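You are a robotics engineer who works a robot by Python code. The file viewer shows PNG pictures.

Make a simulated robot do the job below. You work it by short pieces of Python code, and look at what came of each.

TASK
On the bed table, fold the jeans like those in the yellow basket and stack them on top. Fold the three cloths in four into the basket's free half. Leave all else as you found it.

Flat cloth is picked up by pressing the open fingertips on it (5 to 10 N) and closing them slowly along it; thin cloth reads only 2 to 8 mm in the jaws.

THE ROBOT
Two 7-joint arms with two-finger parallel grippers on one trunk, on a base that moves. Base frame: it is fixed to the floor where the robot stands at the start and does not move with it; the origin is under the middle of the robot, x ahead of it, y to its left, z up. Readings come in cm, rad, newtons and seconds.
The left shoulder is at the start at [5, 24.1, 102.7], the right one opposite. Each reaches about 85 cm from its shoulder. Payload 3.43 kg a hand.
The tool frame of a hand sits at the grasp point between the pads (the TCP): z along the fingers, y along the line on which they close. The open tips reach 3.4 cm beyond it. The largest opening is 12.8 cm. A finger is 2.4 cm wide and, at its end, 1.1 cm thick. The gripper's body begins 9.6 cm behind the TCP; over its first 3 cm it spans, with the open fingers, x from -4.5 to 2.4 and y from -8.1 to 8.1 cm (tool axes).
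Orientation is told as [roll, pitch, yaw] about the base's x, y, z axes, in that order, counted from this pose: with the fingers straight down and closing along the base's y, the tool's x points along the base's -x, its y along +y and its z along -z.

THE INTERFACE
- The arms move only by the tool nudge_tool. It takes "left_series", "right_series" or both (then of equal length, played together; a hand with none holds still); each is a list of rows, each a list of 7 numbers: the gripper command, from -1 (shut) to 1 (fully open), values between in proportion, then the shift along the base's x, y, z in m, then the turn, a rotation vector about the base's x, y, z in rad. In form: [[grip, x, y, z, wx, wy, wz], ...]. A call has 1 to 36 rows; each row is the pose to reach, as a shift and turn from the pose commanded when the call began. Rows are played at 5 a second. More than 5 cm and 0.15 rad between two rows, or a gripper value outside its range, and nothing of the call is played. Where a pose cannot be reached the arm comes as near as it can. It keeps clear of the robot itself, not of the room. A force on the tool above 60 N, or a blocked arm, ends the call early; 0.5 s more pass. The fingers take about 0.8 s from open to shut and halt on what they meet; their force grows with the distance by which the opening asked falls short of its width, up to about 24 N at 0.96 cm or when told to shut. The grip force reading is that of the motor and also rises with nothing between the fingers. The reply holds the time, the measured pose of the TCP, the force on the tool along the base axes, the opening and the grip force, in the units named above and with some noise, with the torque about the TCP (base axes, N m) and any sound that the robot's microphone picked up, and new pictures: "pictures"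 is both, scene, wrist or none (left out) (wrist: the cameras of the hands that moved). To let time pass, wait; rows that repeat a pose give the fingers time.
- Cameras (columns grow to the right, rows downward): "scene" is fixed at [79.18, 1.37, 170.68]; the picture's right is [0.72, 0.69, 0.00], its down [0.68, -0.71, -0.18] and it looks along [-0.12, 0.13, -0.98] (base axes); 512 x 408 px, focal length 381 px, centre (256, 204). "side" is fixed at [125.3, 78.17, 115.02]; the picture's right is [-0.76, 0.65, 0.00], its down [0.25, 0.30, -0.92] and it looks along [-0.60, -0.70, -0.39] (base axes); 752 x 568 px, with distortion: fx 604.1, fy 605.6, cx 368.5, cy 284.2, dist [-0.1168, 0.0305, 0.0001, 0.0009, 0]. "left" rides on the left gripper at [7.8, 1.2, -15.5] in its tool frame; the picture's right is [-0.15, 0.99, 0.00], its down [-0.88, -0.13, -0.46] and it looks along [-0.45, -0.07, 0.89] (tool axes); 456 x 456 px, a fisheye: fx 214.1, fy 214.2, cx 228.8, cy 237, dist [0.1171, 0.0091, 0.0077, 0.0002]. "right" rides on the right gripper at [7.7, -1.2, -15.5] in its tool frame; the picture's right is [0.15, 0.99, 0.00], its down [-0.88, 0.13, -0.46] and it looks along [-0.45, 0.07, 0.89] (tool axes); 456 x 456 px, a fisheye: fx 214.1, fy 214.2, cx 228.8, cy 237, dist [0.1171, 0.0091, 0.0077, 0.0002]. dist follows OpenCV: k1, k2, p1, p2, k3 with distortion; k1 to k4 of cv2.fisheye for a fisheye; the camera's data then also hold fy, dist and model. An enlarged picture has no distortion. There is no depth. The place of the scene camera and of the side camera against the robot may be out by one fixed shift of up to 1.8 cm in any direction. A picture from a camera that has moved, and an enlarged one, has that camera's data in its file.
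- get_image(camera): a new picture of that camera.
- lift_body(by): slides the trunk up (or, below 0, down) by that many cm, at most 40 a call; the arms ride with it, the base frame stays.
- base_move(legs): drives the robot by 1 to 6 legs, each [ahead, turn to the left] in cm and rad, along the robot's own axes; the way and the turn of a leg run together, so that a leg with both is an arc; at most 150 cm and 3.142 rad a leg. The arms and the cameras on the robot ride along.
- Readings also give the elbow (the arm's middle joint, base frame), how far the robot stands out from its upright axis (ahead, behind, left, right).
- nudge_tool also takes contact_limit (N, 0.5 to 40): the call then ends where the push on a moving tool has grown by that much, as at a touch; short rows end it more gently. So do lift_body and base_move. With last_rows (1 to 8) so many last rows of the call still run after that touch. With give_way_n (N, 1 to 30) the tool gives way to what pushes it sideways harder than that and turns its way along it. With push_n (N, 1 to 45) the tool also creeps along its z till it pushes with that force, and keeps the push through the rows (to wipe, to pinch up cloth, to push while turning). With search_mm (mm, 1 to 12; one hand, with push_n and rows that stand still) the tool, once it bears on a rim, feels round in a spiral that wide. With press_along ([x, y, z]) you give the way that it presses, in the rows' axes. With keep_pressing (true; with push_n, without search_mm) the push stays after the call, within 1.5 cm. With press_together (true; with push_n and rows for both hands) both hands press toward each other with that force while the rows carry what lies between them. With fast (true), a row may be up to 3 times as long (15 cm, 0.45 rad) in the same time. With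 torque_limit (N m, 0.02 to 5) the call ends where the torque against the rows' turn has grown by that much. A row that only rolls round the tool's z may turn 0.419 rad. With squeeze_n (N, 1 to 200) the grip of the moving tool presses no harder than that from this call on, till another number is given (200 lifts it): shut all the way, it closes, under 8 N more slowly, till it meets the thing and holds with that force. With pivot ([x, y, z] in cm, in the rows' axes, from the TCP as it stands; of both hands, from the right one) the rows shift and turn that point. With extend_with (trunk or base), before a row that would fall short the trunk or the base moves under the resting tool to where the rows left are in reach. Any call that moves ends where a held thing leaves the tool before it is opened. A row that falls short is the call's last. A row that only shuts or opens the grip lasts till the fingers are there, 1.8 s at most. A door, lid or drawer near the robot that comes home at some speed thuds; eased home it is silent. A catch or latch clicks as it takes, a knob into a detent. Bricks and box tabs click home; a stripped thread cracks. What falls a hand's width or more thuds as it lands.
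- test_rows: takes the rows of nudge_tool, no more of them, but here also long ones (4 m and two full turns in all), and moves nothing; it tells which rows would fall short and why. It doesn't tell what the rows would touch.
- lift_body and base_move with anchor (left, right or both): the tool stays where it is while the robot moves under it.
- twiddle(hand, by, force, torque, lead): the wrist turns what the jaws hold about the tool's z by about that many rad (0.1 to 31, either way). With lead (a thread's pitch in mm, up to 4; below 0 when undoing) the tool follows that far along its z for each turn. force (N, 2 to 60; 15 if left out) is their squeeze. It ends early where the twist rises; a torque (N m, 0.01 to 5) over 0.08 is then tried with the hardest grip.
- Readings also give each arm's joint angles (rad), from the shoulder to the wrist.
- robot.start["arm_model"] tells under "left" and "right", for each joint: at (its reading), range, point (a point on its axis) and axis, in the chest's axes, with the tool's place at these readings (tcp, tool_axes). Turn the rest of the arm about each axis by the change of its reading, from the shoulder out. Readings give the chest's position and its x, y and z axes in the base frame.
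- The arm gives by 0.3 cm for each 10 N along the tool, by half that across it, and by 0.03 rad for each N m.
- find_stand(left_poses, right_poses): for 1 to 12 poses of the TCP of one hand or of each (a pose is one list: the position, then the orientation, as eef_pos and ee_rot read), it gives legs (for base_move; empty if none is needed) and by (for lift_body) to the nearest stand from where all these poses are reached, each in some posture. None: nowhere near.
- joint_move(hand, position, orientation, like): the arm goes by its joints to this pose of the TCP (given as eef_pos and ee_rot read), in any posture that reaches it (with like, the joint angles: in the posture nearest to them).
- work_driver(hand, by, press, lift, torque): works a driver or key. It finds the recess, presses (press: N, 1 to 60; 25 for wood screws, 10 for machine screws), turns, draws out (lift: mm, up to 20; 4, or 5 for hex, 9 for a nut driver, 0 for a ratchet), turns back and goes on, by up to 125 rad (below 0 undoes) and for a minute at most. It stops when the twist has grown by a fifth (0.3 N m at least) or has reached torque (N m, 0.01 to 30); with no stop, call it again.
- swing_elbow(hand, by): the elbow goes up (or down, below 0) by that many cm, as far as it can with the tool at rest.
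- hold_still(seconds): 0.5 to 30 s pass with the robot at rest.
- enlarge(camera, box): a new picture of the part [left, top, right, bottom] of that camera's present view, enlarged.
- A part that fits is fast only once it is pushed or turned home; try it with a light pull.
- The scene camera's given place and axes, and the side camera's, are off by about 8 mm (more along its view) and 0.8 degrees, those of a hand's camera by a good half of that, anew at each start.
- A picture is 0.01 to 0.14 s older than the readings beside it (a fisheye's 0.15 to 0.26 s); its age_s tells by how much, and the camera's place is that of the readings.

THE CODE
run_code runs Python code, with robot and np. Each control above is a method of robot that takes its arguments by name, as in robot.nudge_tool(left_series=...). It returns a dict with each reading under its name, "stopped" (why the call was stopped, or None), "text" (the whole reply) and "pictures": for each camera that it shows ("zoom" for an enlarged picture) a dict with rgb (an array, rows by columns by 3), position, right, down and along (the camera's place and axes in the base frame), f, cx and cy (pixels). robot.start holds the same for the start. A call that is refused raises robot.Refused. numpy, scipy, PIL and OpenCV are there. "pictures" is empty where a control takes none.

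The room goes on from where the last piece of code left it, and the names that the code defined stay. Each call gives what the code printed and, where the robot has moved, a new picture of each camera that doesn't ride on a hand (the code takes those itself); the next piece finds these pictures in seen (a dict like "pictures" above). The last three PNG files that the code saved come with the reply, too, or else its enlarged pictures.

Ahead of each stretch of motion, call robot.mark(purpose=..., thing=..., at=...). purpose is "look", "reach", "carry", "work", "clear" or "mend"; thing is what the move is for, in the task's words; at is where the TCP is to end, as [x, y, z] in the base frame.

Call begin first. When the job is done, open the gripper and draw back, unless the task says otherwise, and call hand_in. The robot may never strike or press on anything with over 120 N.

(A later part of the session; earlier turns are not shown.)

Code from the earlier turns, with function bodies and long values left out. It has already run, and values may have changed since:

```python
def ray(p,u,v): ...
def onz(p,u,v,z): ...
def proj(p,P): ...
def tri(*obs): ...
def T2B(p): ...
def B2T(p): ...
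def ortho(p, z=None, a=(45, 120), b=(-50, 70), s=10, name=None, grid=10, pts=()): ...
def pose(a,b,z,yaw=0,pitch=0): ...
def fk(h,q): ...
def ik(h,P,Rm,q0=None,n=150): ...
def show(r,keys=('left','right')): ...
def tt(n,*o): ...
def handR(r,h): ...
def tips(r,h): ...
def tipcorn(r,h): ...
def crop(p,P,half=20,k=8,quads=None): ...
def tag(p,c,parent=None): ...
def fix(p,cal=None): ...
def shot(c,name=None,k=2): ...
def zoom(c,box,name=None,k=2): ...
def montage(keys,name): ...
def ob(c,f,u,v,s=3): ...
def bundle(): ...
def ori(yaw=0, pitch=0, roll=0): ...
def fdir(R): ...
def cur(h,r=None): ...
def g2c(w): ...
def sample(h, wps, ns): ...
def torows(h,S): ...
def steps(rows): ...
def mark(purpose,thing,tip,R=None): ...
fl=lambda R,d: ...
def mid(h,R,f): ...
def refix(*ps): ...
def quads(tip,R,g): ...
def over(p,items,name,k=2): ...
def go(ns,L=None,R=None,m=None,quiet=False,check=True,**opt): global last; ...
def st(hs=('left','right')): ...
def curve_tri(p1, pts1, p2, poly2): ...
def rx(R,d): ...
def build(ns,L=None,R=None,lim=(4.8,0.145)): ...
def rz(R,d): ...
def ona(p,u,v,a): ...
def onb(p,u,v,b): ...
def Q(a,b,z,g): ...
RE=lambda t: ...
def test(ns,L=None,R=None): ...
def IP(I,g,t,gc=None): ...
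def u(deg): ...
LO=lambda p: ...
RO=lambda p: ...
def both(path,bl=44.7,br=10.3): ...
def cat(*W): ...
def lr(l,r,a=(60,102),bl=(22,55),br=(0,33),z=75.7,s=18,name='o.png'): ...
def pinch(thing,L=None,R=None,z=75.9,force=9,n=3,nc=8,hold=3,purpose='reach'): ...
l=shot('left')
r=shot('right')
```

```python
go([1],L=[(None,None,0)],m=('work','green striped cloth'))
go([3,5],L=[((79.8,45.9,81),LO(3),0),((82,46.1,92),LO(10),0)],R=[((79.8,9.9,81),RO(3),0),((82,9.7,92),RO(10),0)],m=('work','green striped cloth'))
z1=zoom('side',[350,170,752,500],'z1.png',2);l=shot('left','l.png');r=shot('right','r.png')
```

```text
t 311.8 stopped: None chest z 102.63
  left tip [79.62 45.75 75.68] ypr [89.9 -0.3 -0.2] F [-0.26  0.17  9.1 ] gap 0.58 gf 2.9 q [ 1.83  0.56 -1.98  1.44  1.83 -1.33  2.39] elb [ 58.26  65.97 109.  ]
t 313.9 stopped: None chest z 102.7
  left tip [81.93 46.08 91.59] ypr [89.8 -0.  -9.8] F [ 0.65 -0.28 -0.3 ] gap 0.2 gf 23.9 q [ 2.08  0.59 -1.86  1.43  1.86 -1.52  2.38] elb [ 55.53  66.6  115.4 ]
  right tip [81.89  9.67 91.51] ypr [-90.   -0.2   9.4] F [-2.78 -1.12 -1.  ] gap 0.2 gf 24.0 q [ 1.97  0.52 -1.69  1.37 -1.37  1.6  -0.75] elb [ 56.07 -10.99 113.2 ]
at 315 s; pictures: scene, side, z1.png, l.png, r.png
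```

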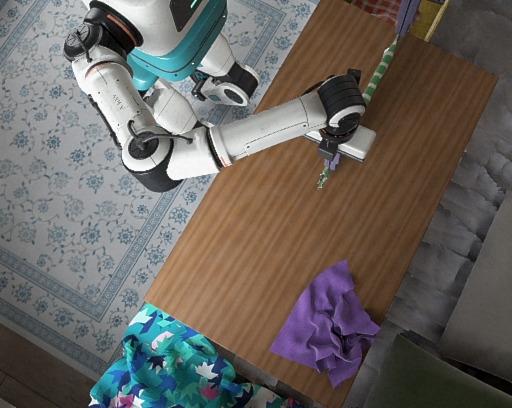

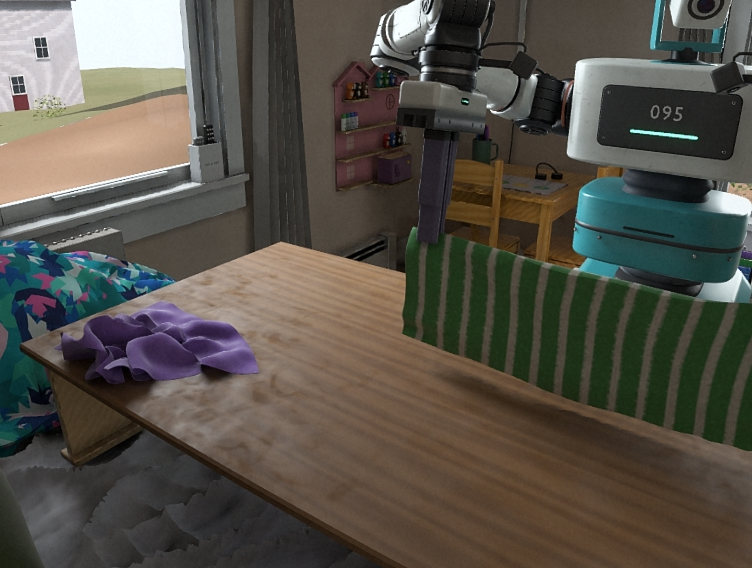

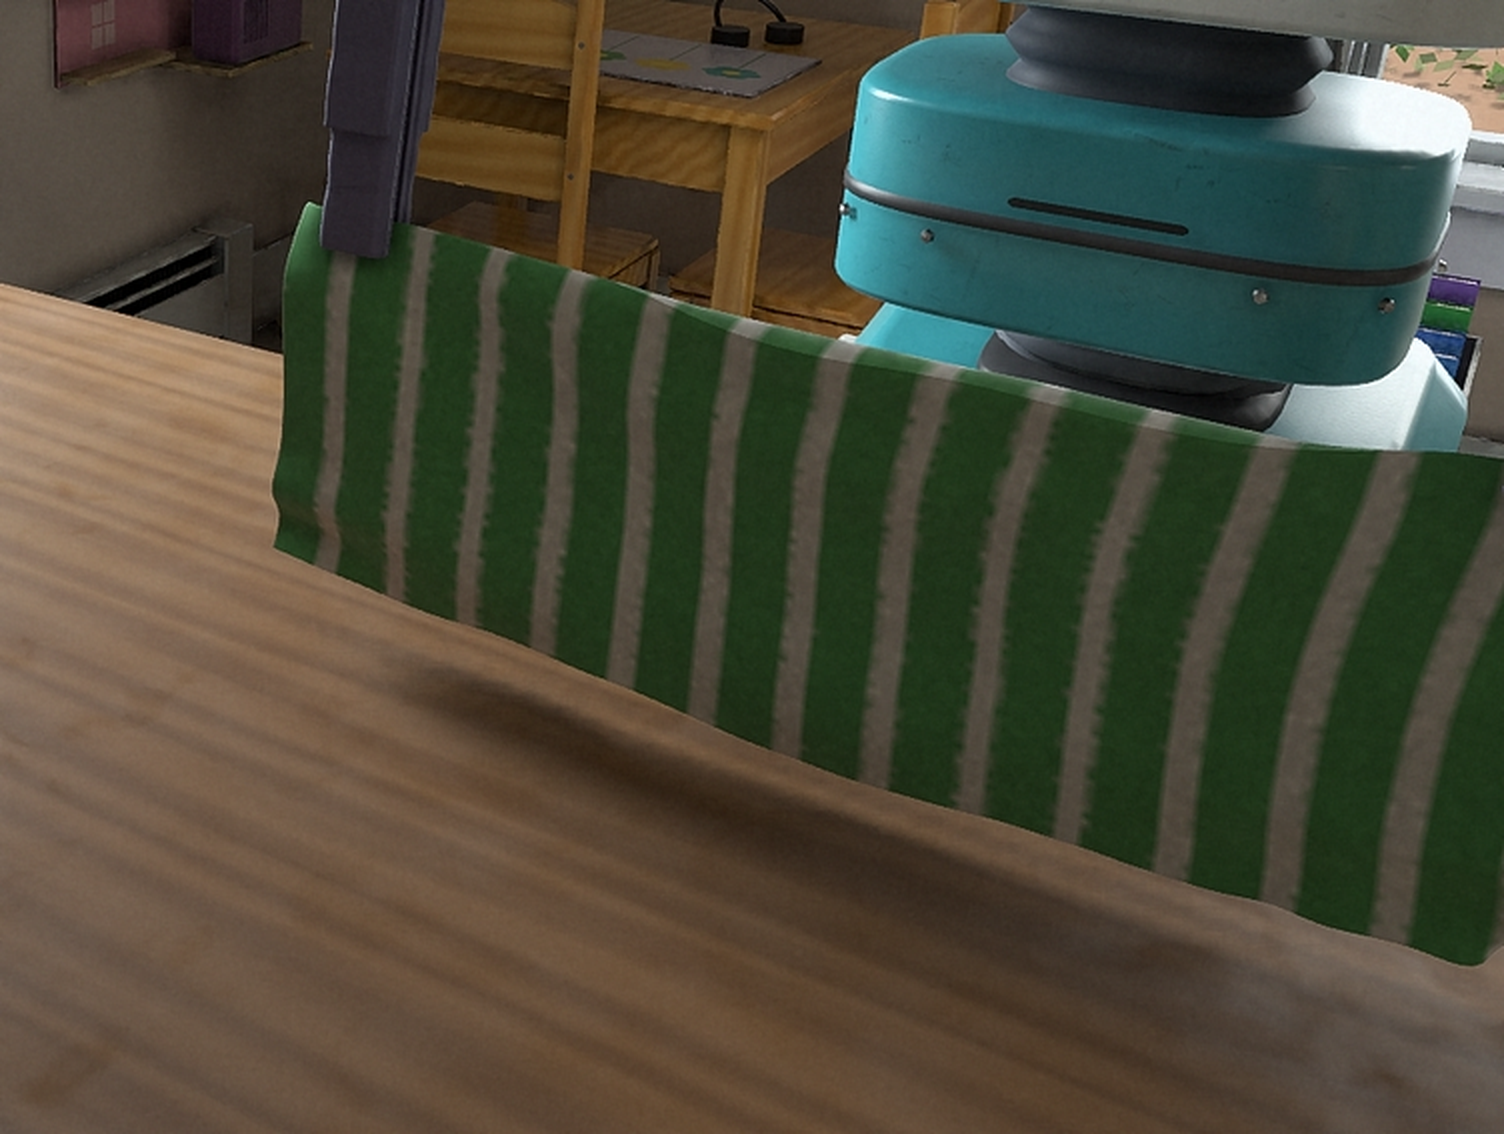

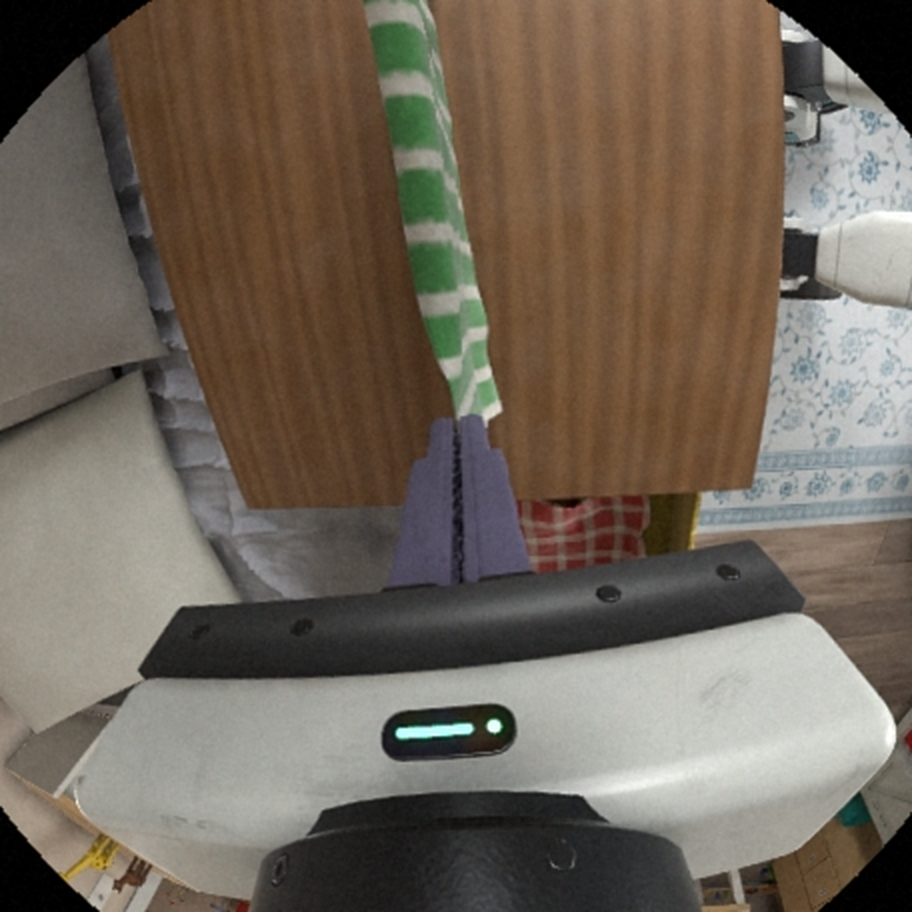

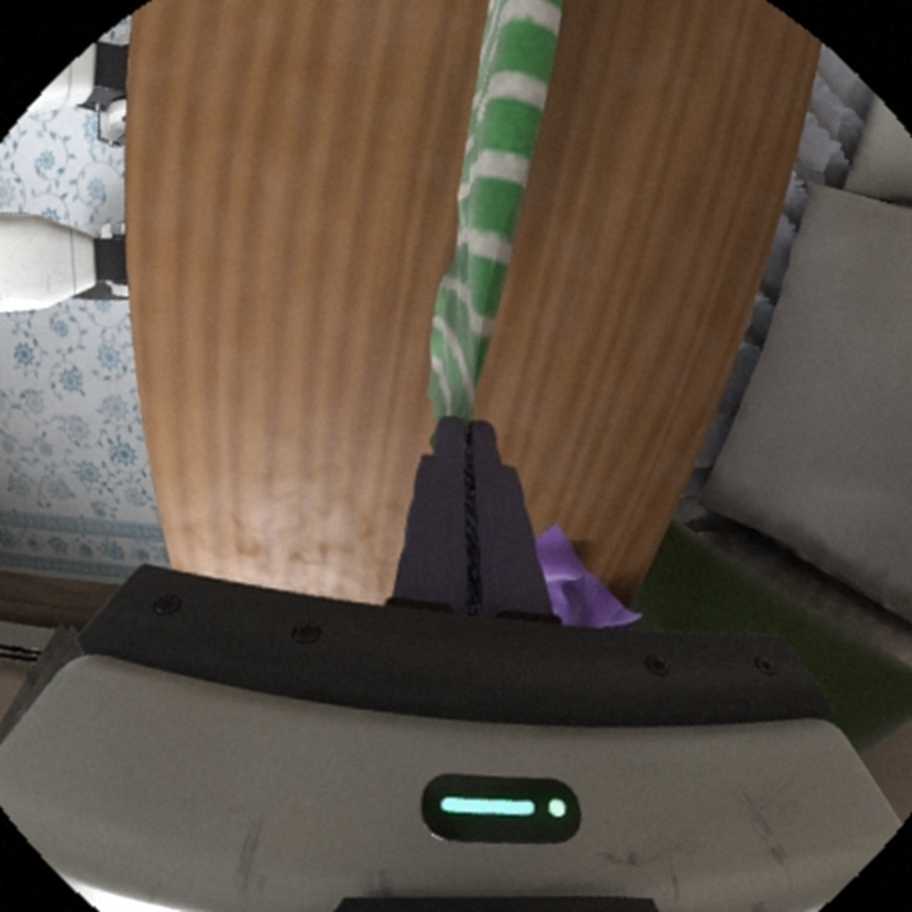

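```python
go([3,4,4],**both([(80.5,88,13,0),(73.5,81.3,21,0),(67.8,76.9,27,0)],46.1,9.7),m=('work','green striped cloth'),quiet=True)
go([3,3],**both([(68.8,77.5,27,2.6),(66.6,81,25,3.5)],46.1,9.7),m=('clear','green striped cloth'))
z1=zoom('side',[380,270,752,480],'z1.png',2);l=shot('left');r=shot('right');lr(l,r,a=(56,90),z=76)
zp=zoom('scene',[255,245,395,400]); ortho(zp,z=76,a=(85,116),b=(-39,0),s=24,grid=5,name='o2.png')
```

```text
t 319.7 stopped: None chest z 102.67
  left tip [66.64 46.06 80.97] ypr [ 89.7   0.2 -24.8] F [ 0.94 -0.36  0.8 ] gap 3.48 gf 0.1 q [ 1.41  0.96 -1.27  2.44  1.2  -1.71  3.  ] elb [ 51.24  75.31 100.  ]
  right tip [66.63  9.7  80.94] ypr [-90.1  -0.2  25.4] F [-1.14 -1.56 -0.3 ] gap 3.54 gf 0.1 q [ 1.94  0.87 -1.84  2.42 -1.85  1.38 -0.02] elb [ 50.22 -19.67 109.8 ]
at 320 s; pictures: scene, side, z1.png, o.png, o2.png
```

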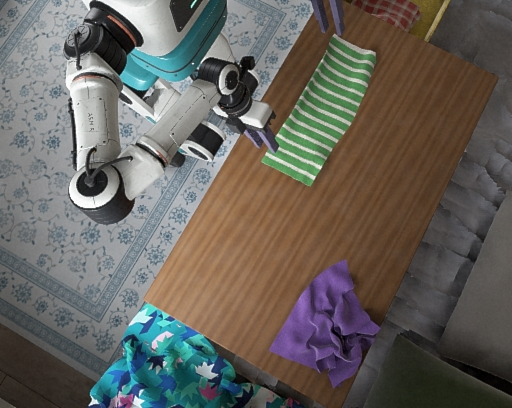

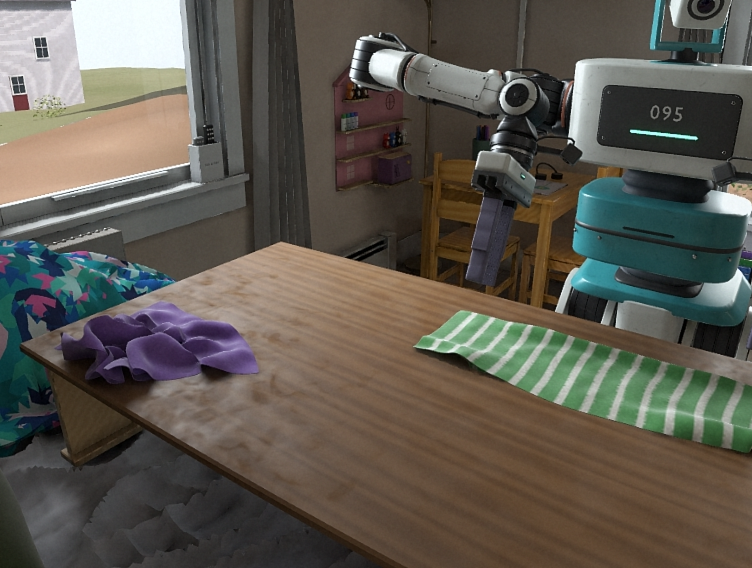

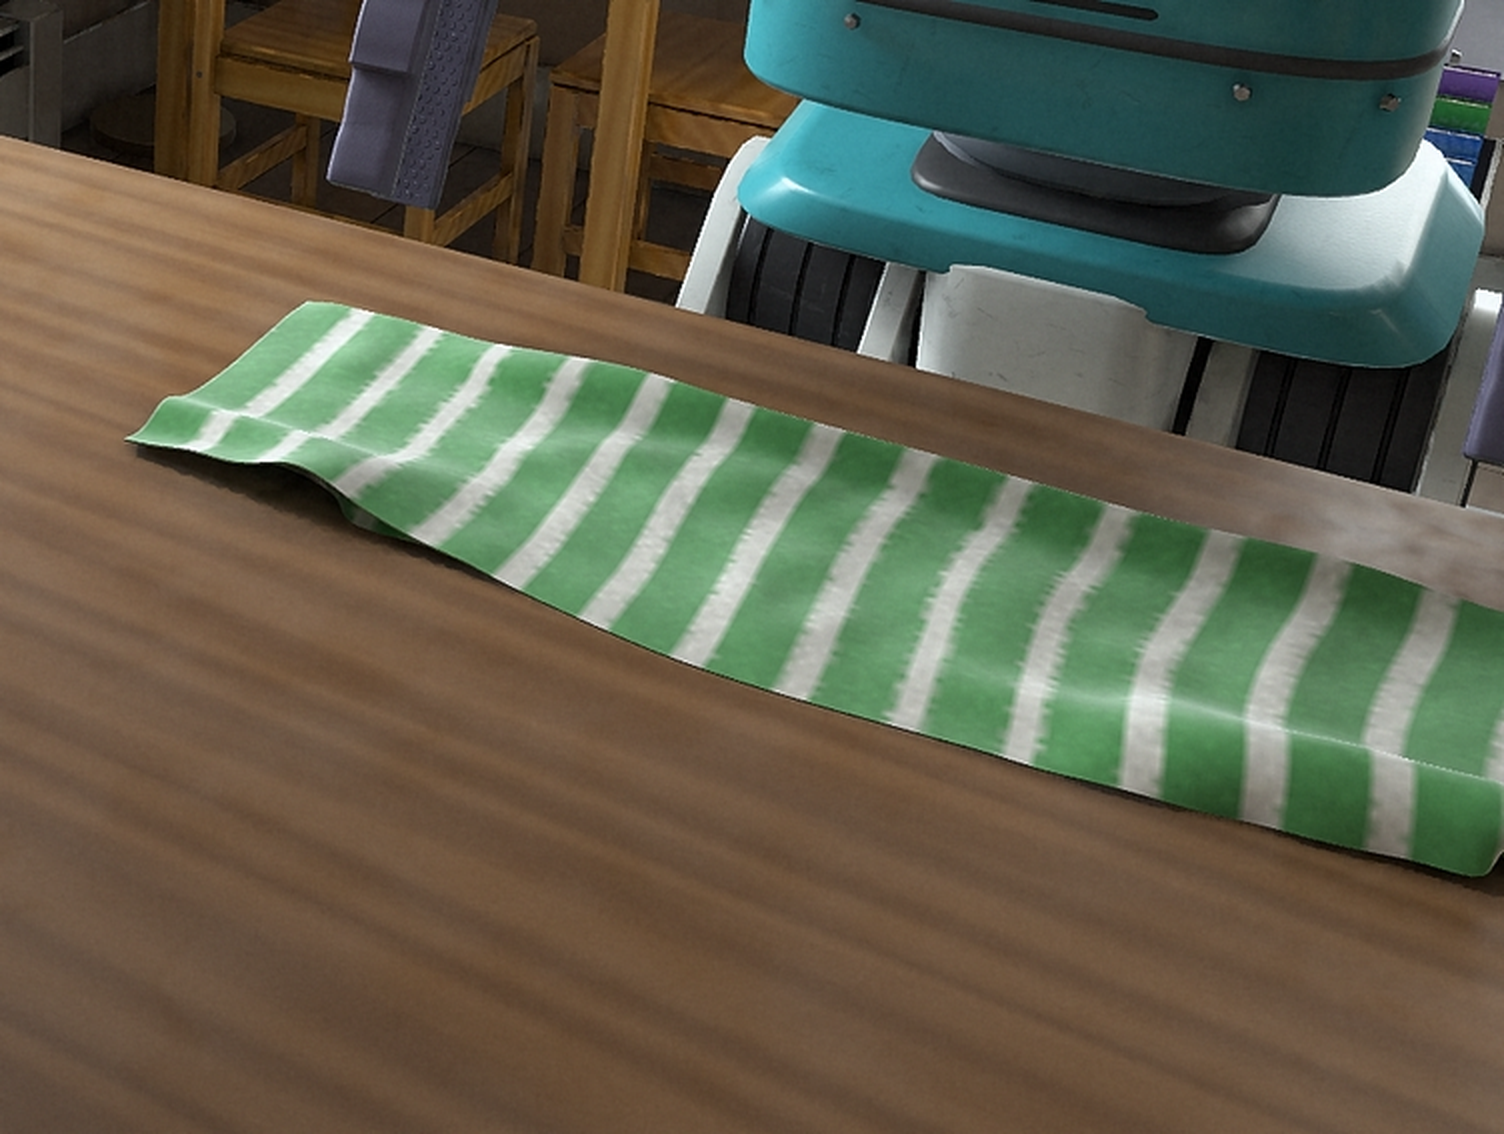

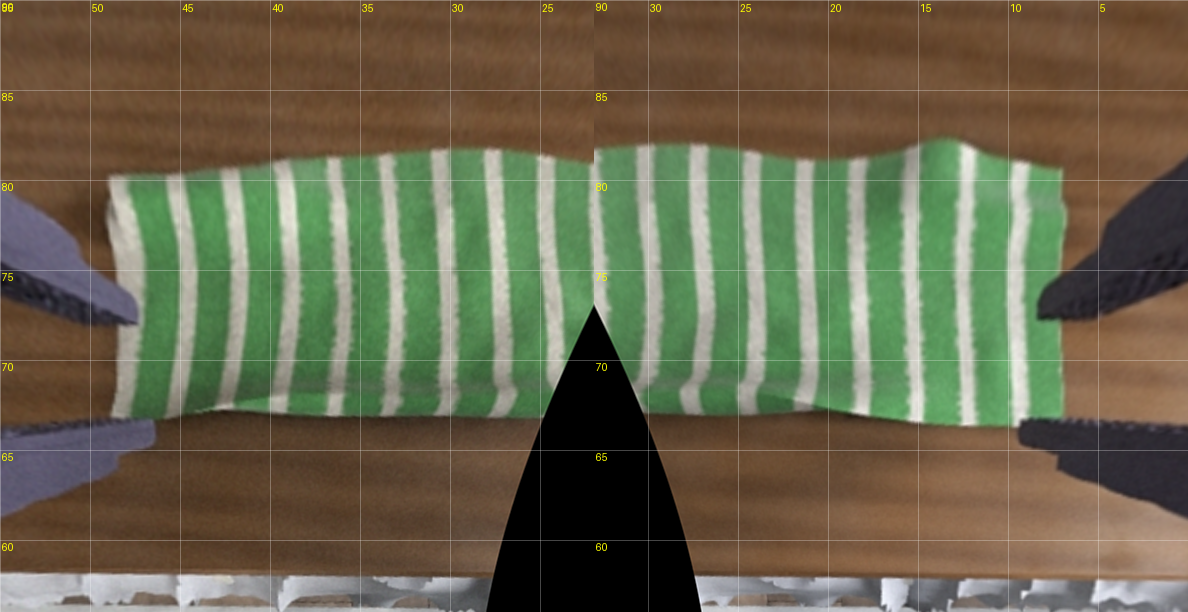

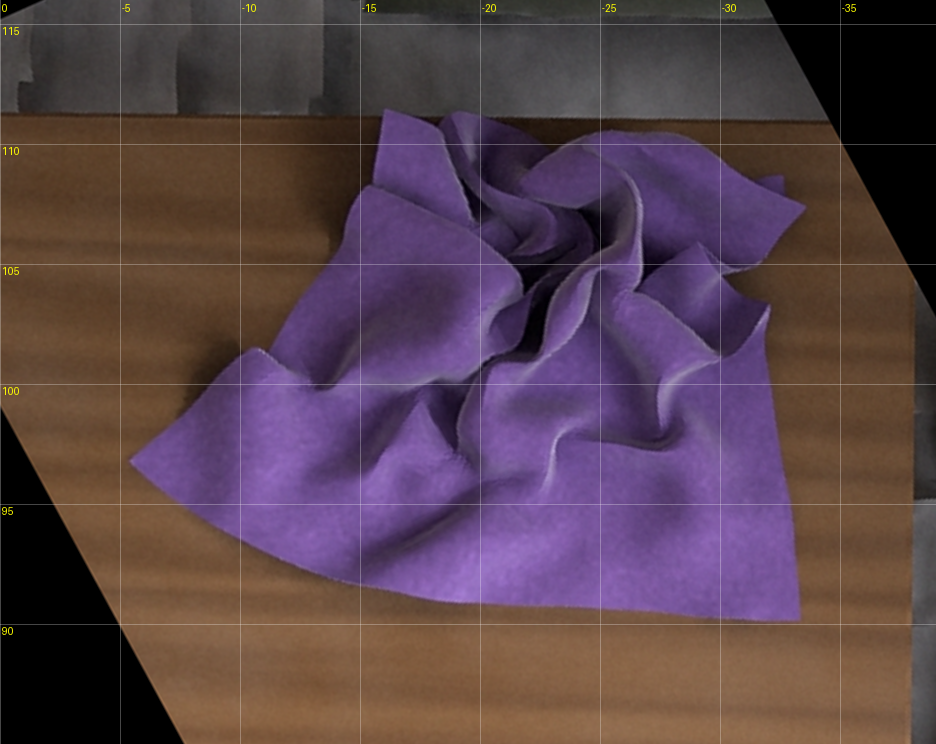

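```python
def pinch(thing,L=None,R=None,z=75.9,force=9,n=3,nc=6,hold=3,purpose='reach'):
    W={k:v for k,v in (('L',L),('R',R)) if v}
    go([n],**{k:[((v[0],v[1],z),v[2],v[3])] for k,v in W.items()},m=(purpose,thing),quiet=True)
    return go([3,nc,1,hold],**{k:[(None,None,None),(None,None,1.4),(None,None,0),(None,None,0)] for k,v in W.items()},push_n=force,press_along=[0,0,-1])
go([7,7],L=[((70,37,82.5),mid('left',ori(0),.5),5),((74.2,27.85,79.5),ori(0),5)],R=[((78,-5,85),mid('right',ori(-7,25),.5),8),((91,-18.5,83),ori(-7,25),11)],m=('reach','green striped cloth'),quiet=True)
pinch('green striped cloth',L=(74.2,27.85,ori(0),5.0),z=75.95,n=2,nc=7)
z1=zoom('side',[400,270,752,480],'z1.png',2);l=shot('left','l.png'); r=shot('right','r.png')
```

```text
t 327.9 stopped: None chest z 102.36
  left tip [74.2  27.84 75.74] ypr [ 0.2  0.1 -0.1] F [-0.84  0.74  9.  ] gap 0.87 gf 23.6 q [ 1.49  0.21 -1.45  1.42  1.47 -1.67  1.23] elb [ 62.25  55.37 100.  ]
at 328 s; pictures: scene, side, z1.png, l.png, r.png
```

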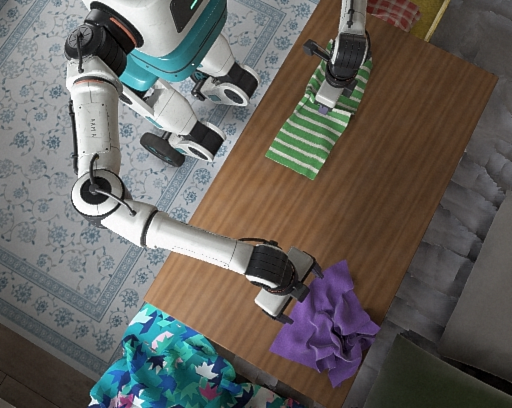

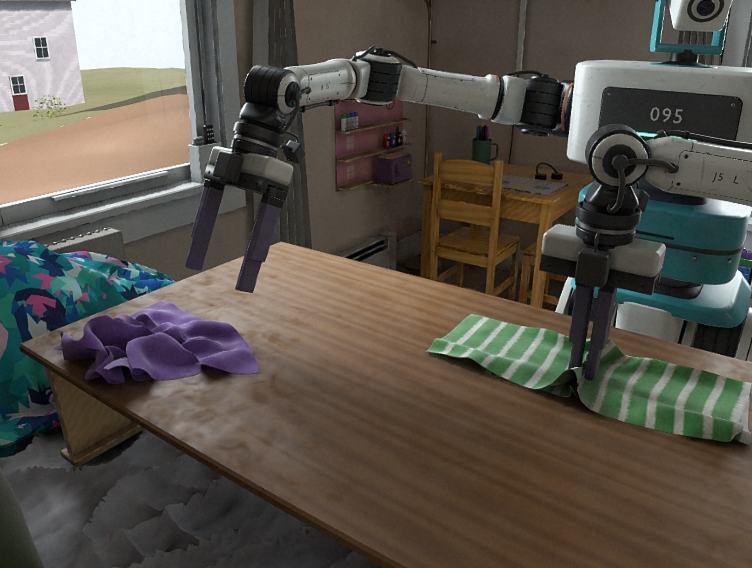

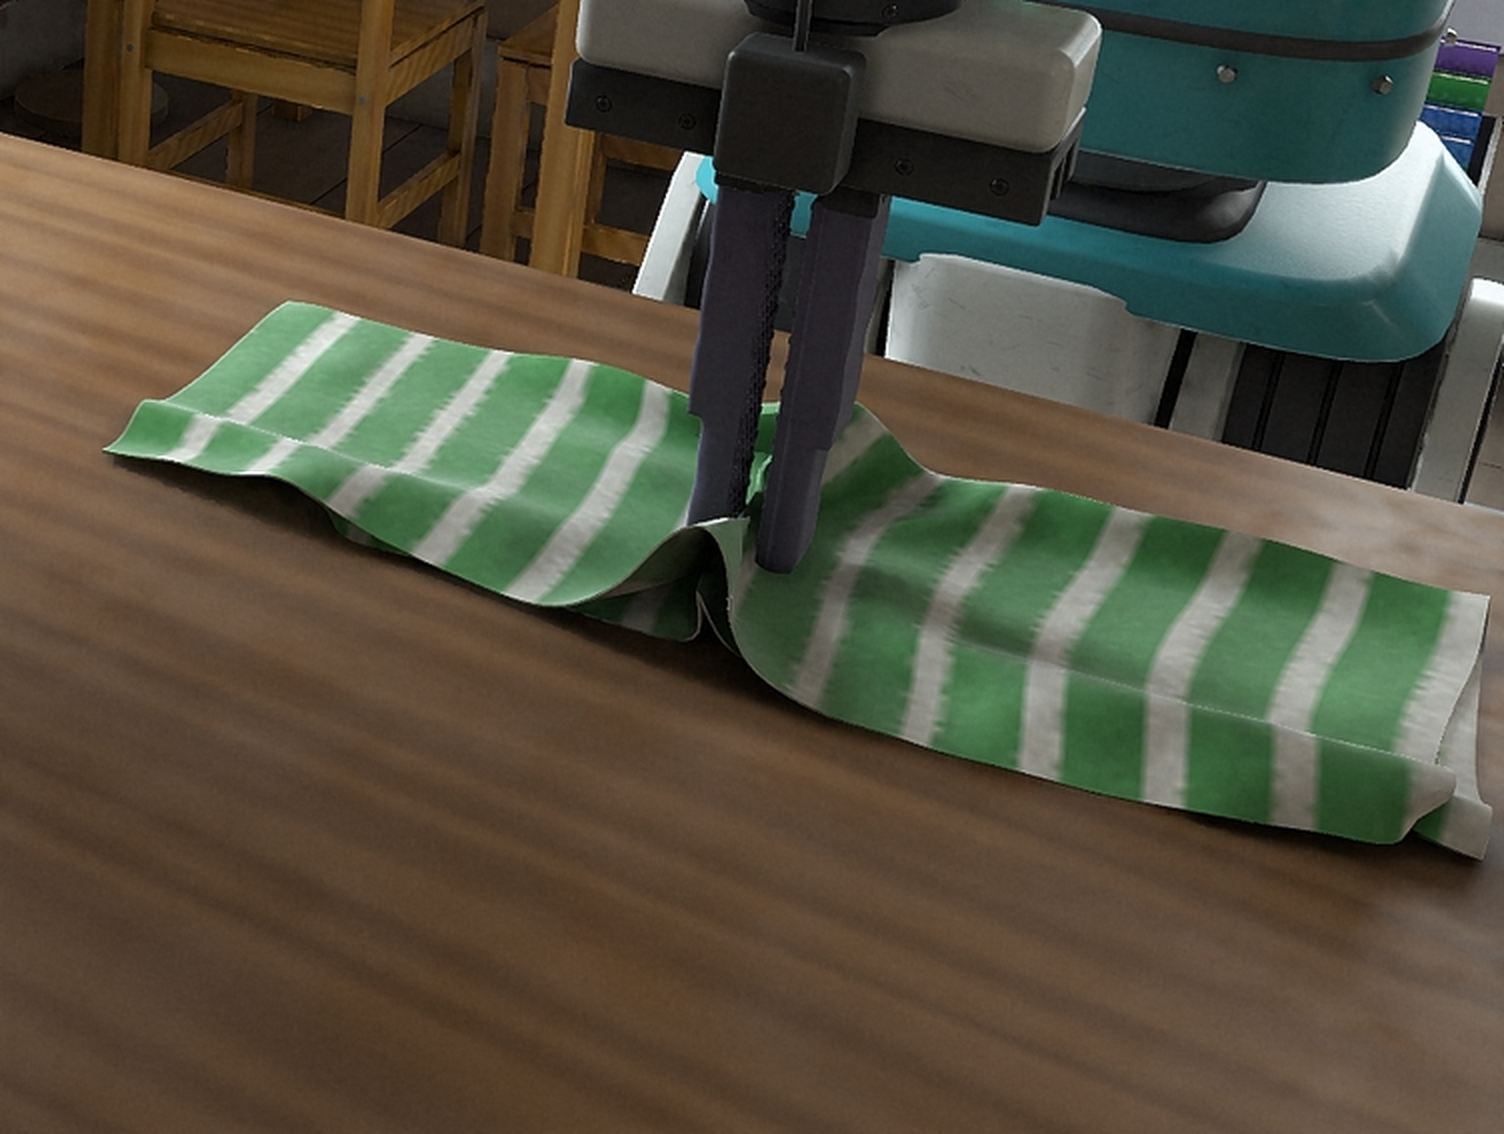

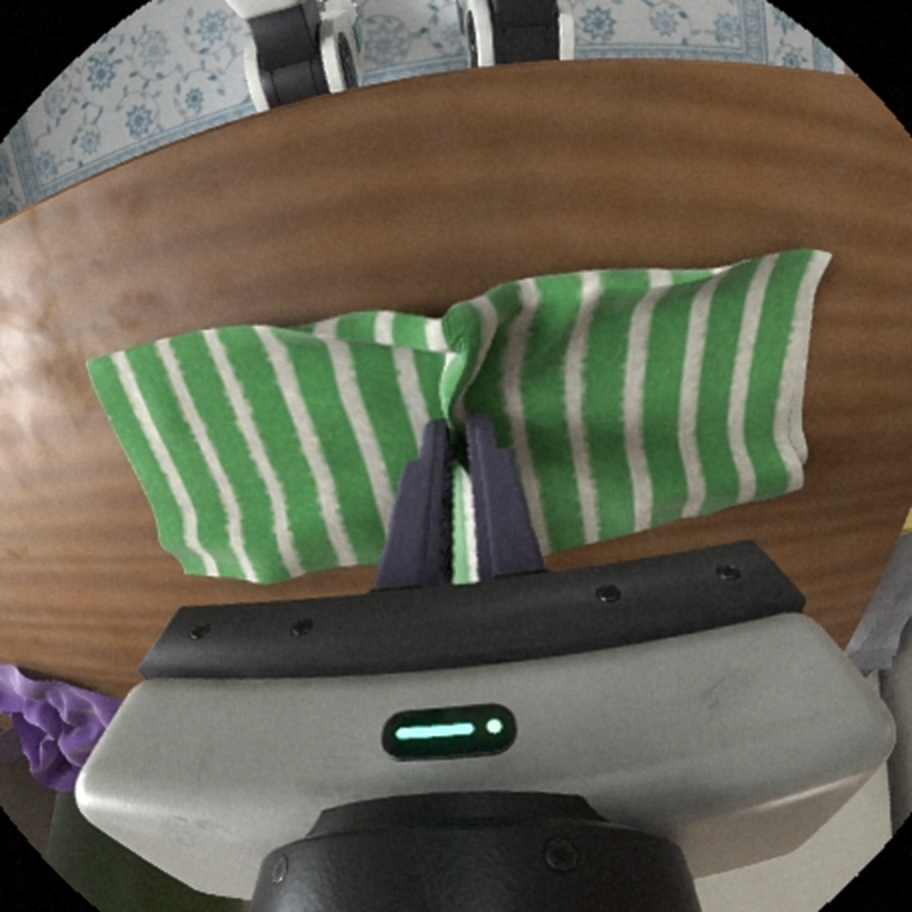

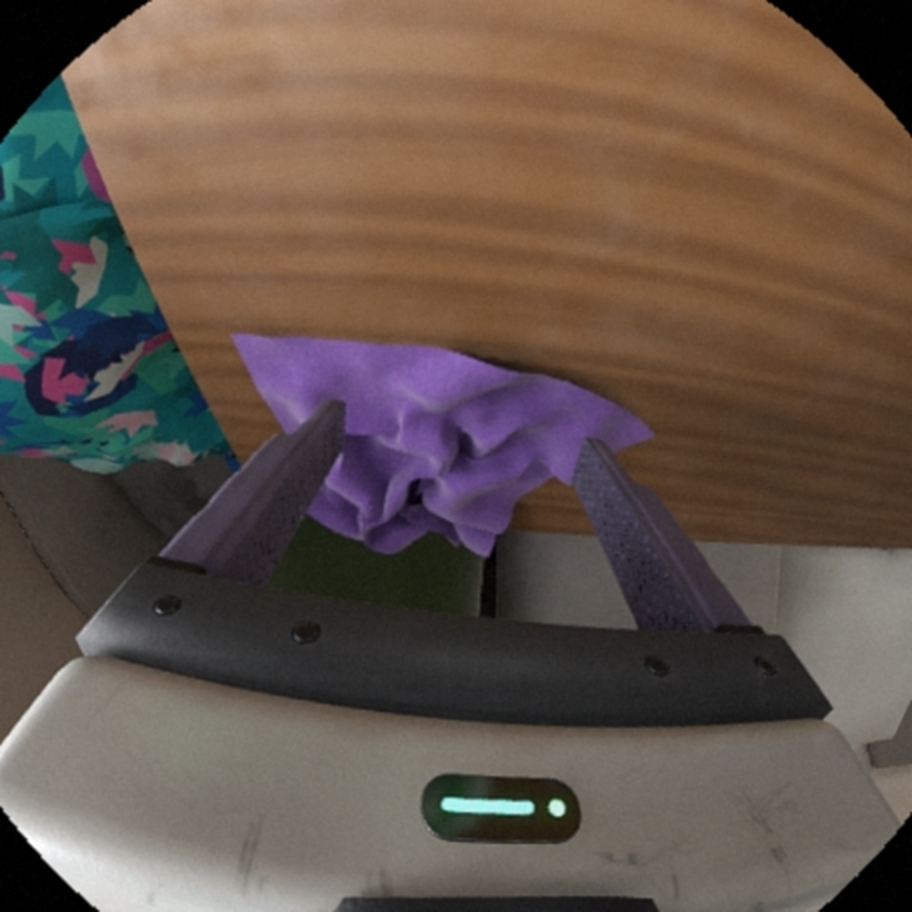

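```python
go([3,5],L=[((74.2,27.85,80),ori(0),0),((74.2,28.6,96.5),ori(3),0)],m=('work','green striped cloth'))
z1=zoom('side',[480,170,752,420],'z1.png',2);l=shot('left','l.png'); z2=zoom('scene',[280,30,400,130],'z2.png',1.5)
```

```text
t 330.0 stopped: None chest z 102.7
  left tip [74.11 28.63 96.14] ypr [ 2.9 -0.1 -0. ] F [ 0.46 -0.23 -0.6 ] gap 0.72 gf 21.7 q [ 1.97  0.16 -1.51  1.2   1.91 -1.83  1.18] elb [ 59.97  53.81 115.  ]
at 331 s; pictures: scene, side, z1.png, l.png, z2.png
```

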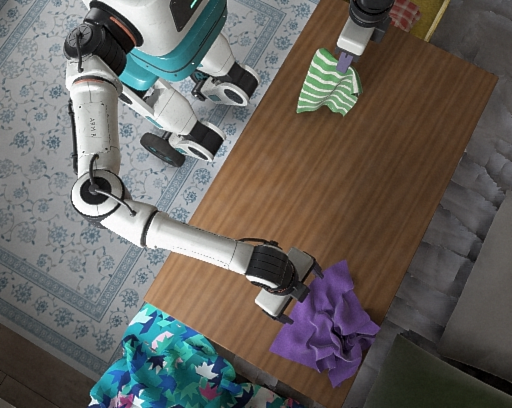

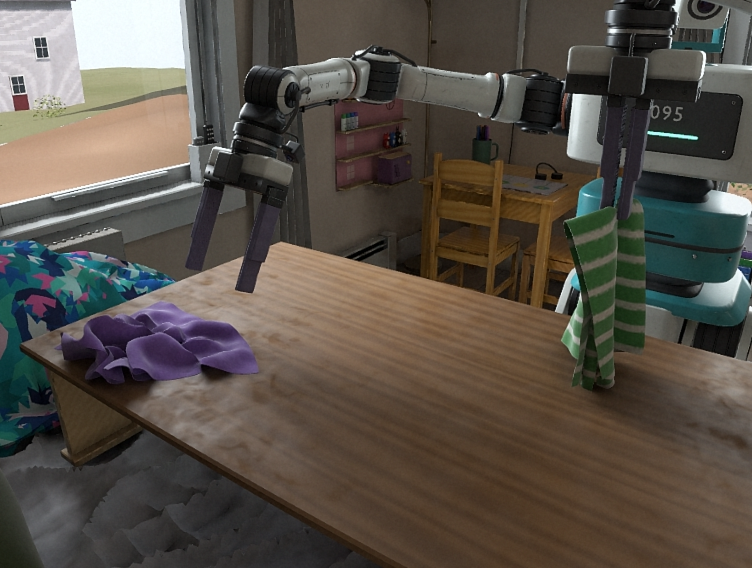

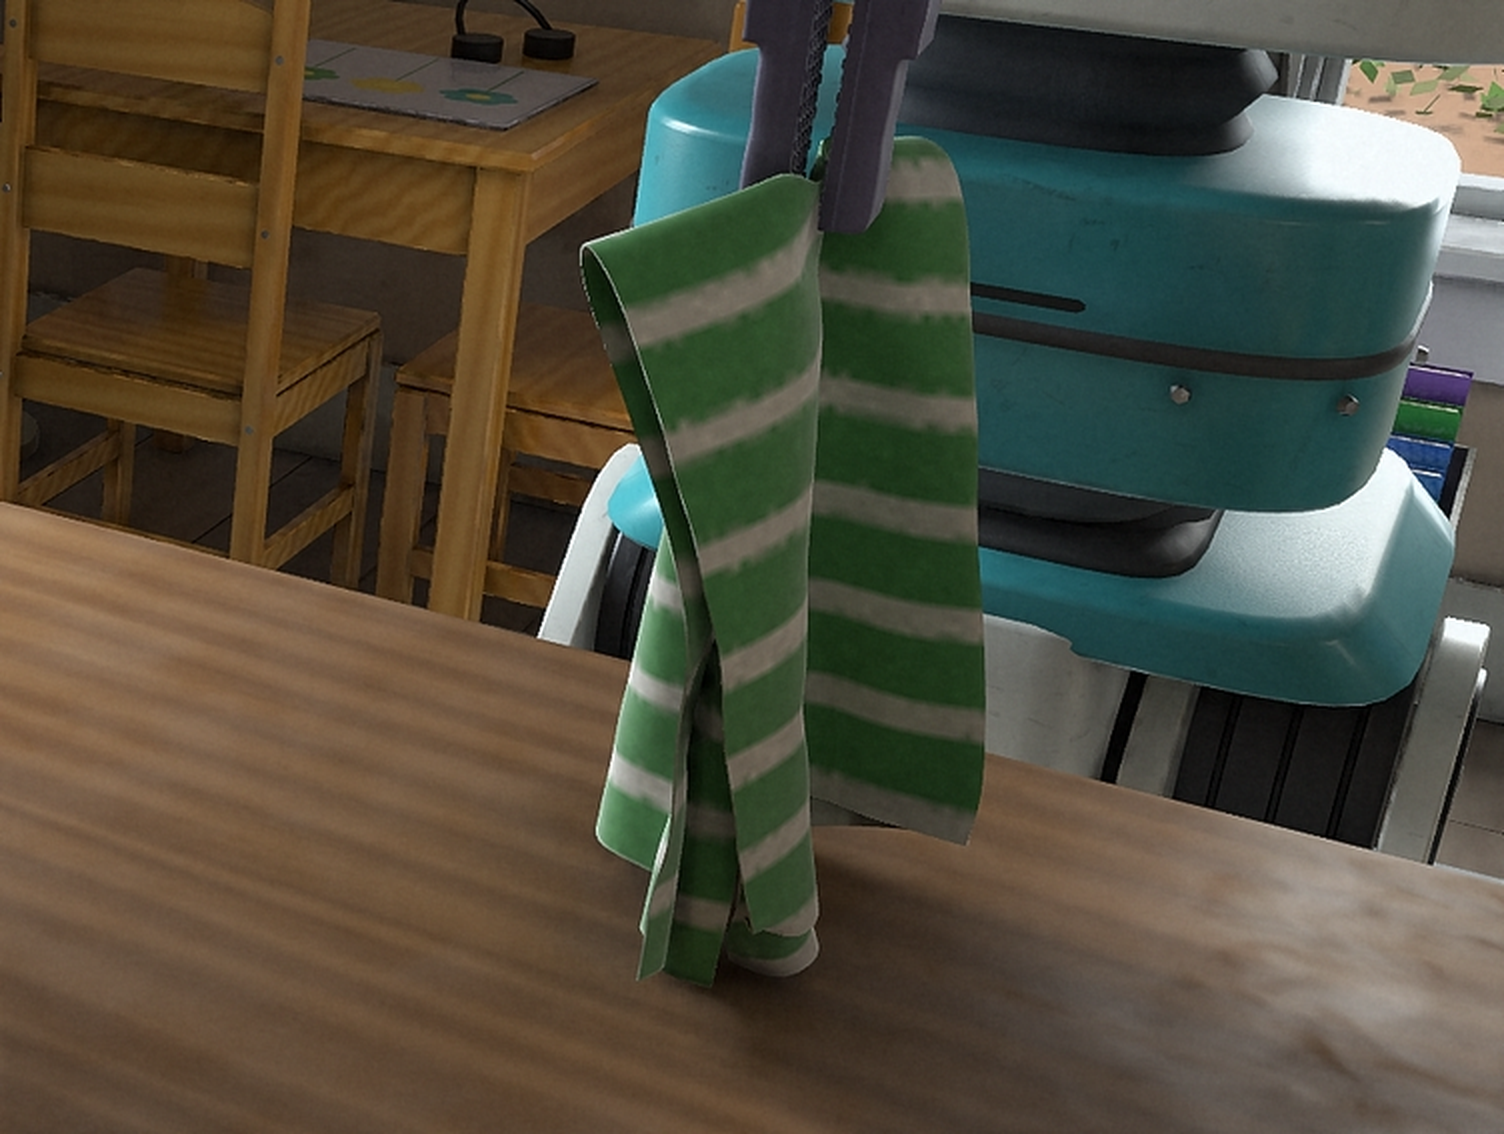

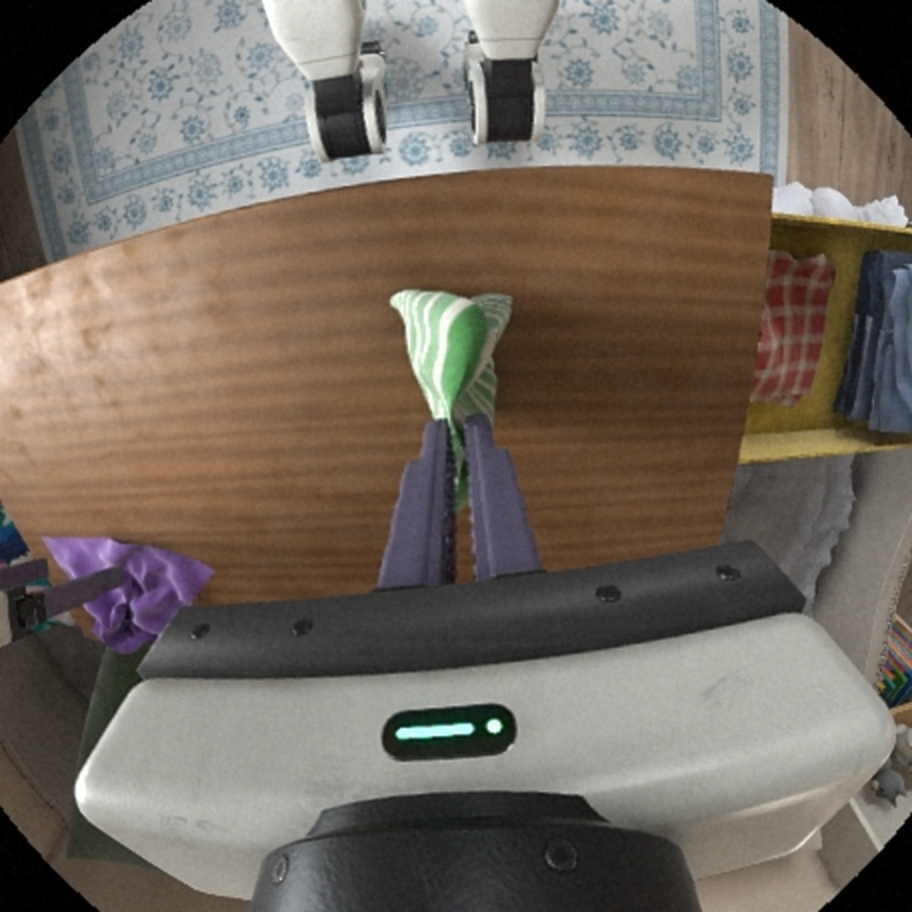

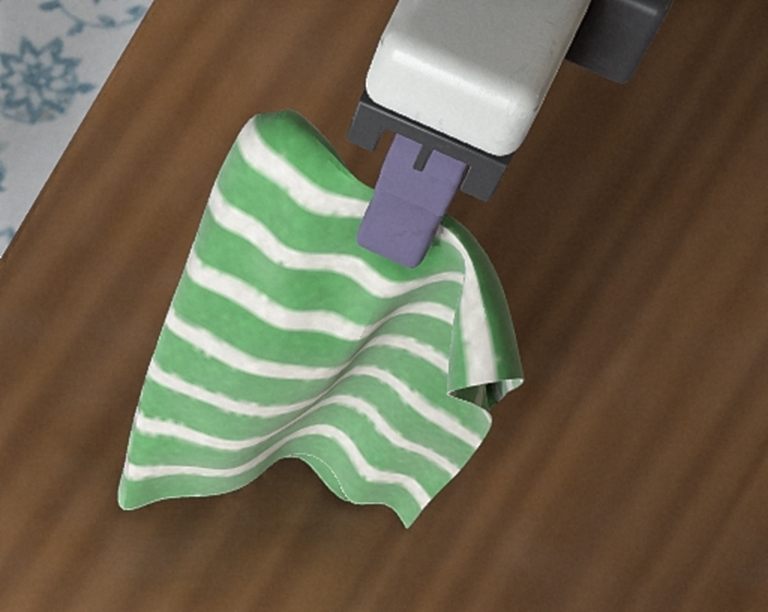

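```python
go([8,8,4],L=[((79.5,48.5,97),ori(48),0),((86,71.5,96),LO(7),0),((88.5,72.7,86.5),LO(10),0)],m=('carry','green striped cloth'))
l=shot('left','l.png'); z2=zoom('scene',[370,0,470,70],'z2.png',1.5)
```

```text
t 336.1 stopped: None chest z 102.61
  left tip [88.54 72.7  86.42] ypr [ 90.1   0.3 -10. ] F [-0.13 -0.48  1.  ] gap 0.75 gf 22.4 q [ 1.85  0.8  -1.75  0.84  1.69 -1.54  1.62] elb [ 54.16  71.93 108.5 ]
at 337 s; pictures: scene, side, l.png, z2.png
```

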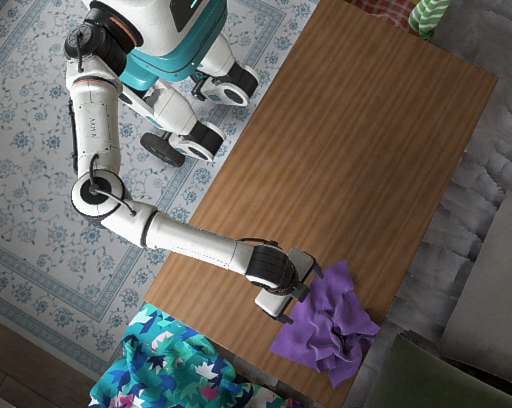

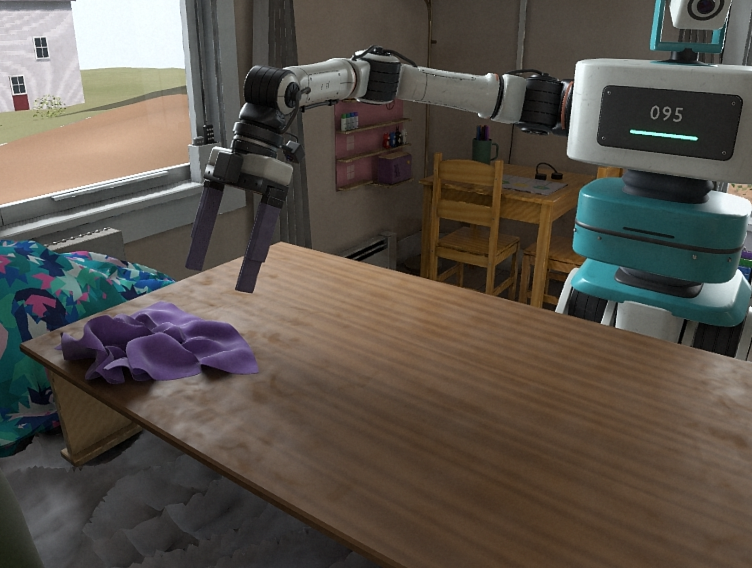

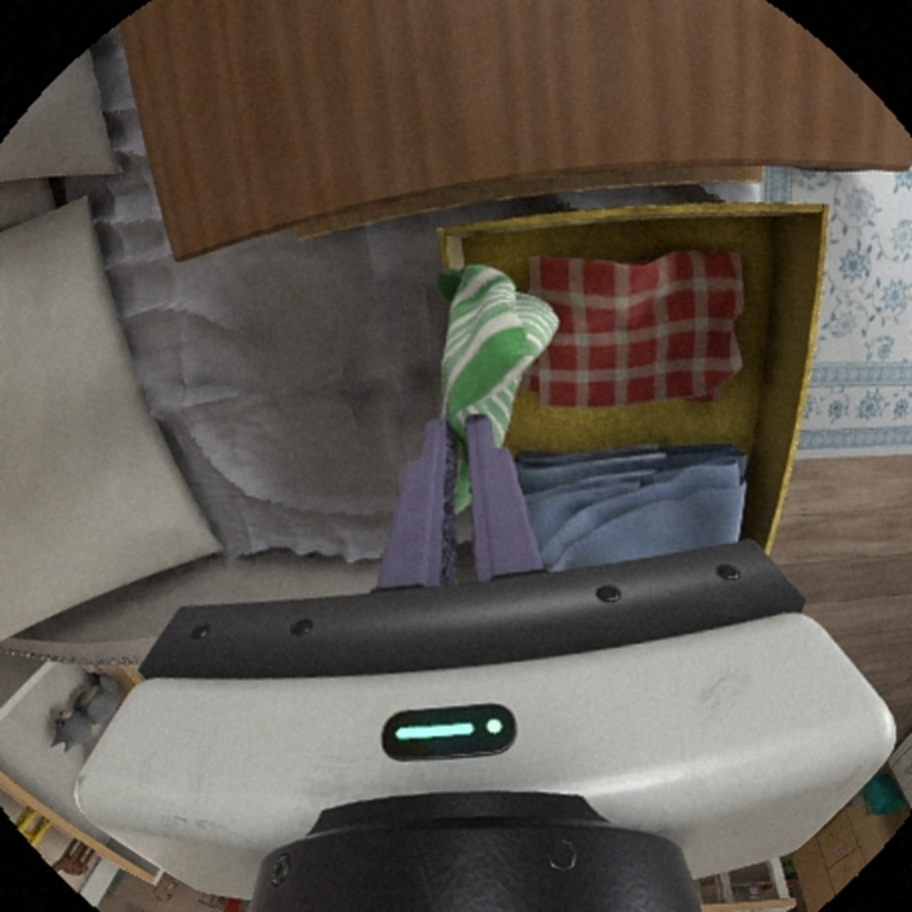

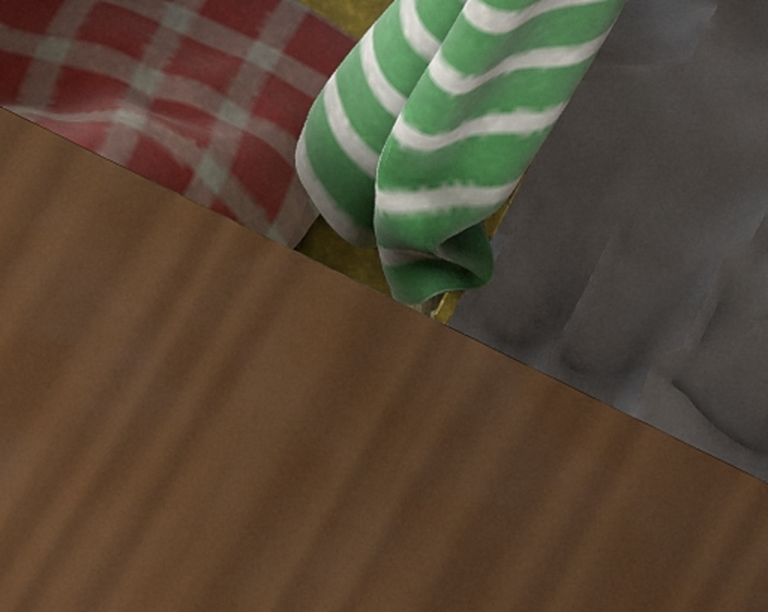

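```python
go([2,3,5,6],L=[((86.3,72.7,86),LO(10),0),((86,72.7,80),LO(11),0),((77.5,72.7,71),LO(14),0),((67.5,72.7,65.3),LO(15),0)],m=('carry','green striped cloth'))
l=shot('left','l.png'); ortho(l,z=65,a=(55,100),b=(55,95),s=18,grid=5,name='o.png'); z2=zoom('scene',[330,0,460,70],'z2.png',2)
```

```text
t 340.3 stopped: None chest z 102.96
  left tip [67.51 72.61 65.29] ypr [ 90.1  -0.4 -14.5] F [-0.42  0.73  1.2 ] gap 0.75 gf 22.7 q [ 1.48  1.56 -1.87  1.93  1.31 -0.98  2.05] elb [ 34.4  82.4 102.2]
at 340 s; pictures: scene, side, l.png, o.png, z2.png
```

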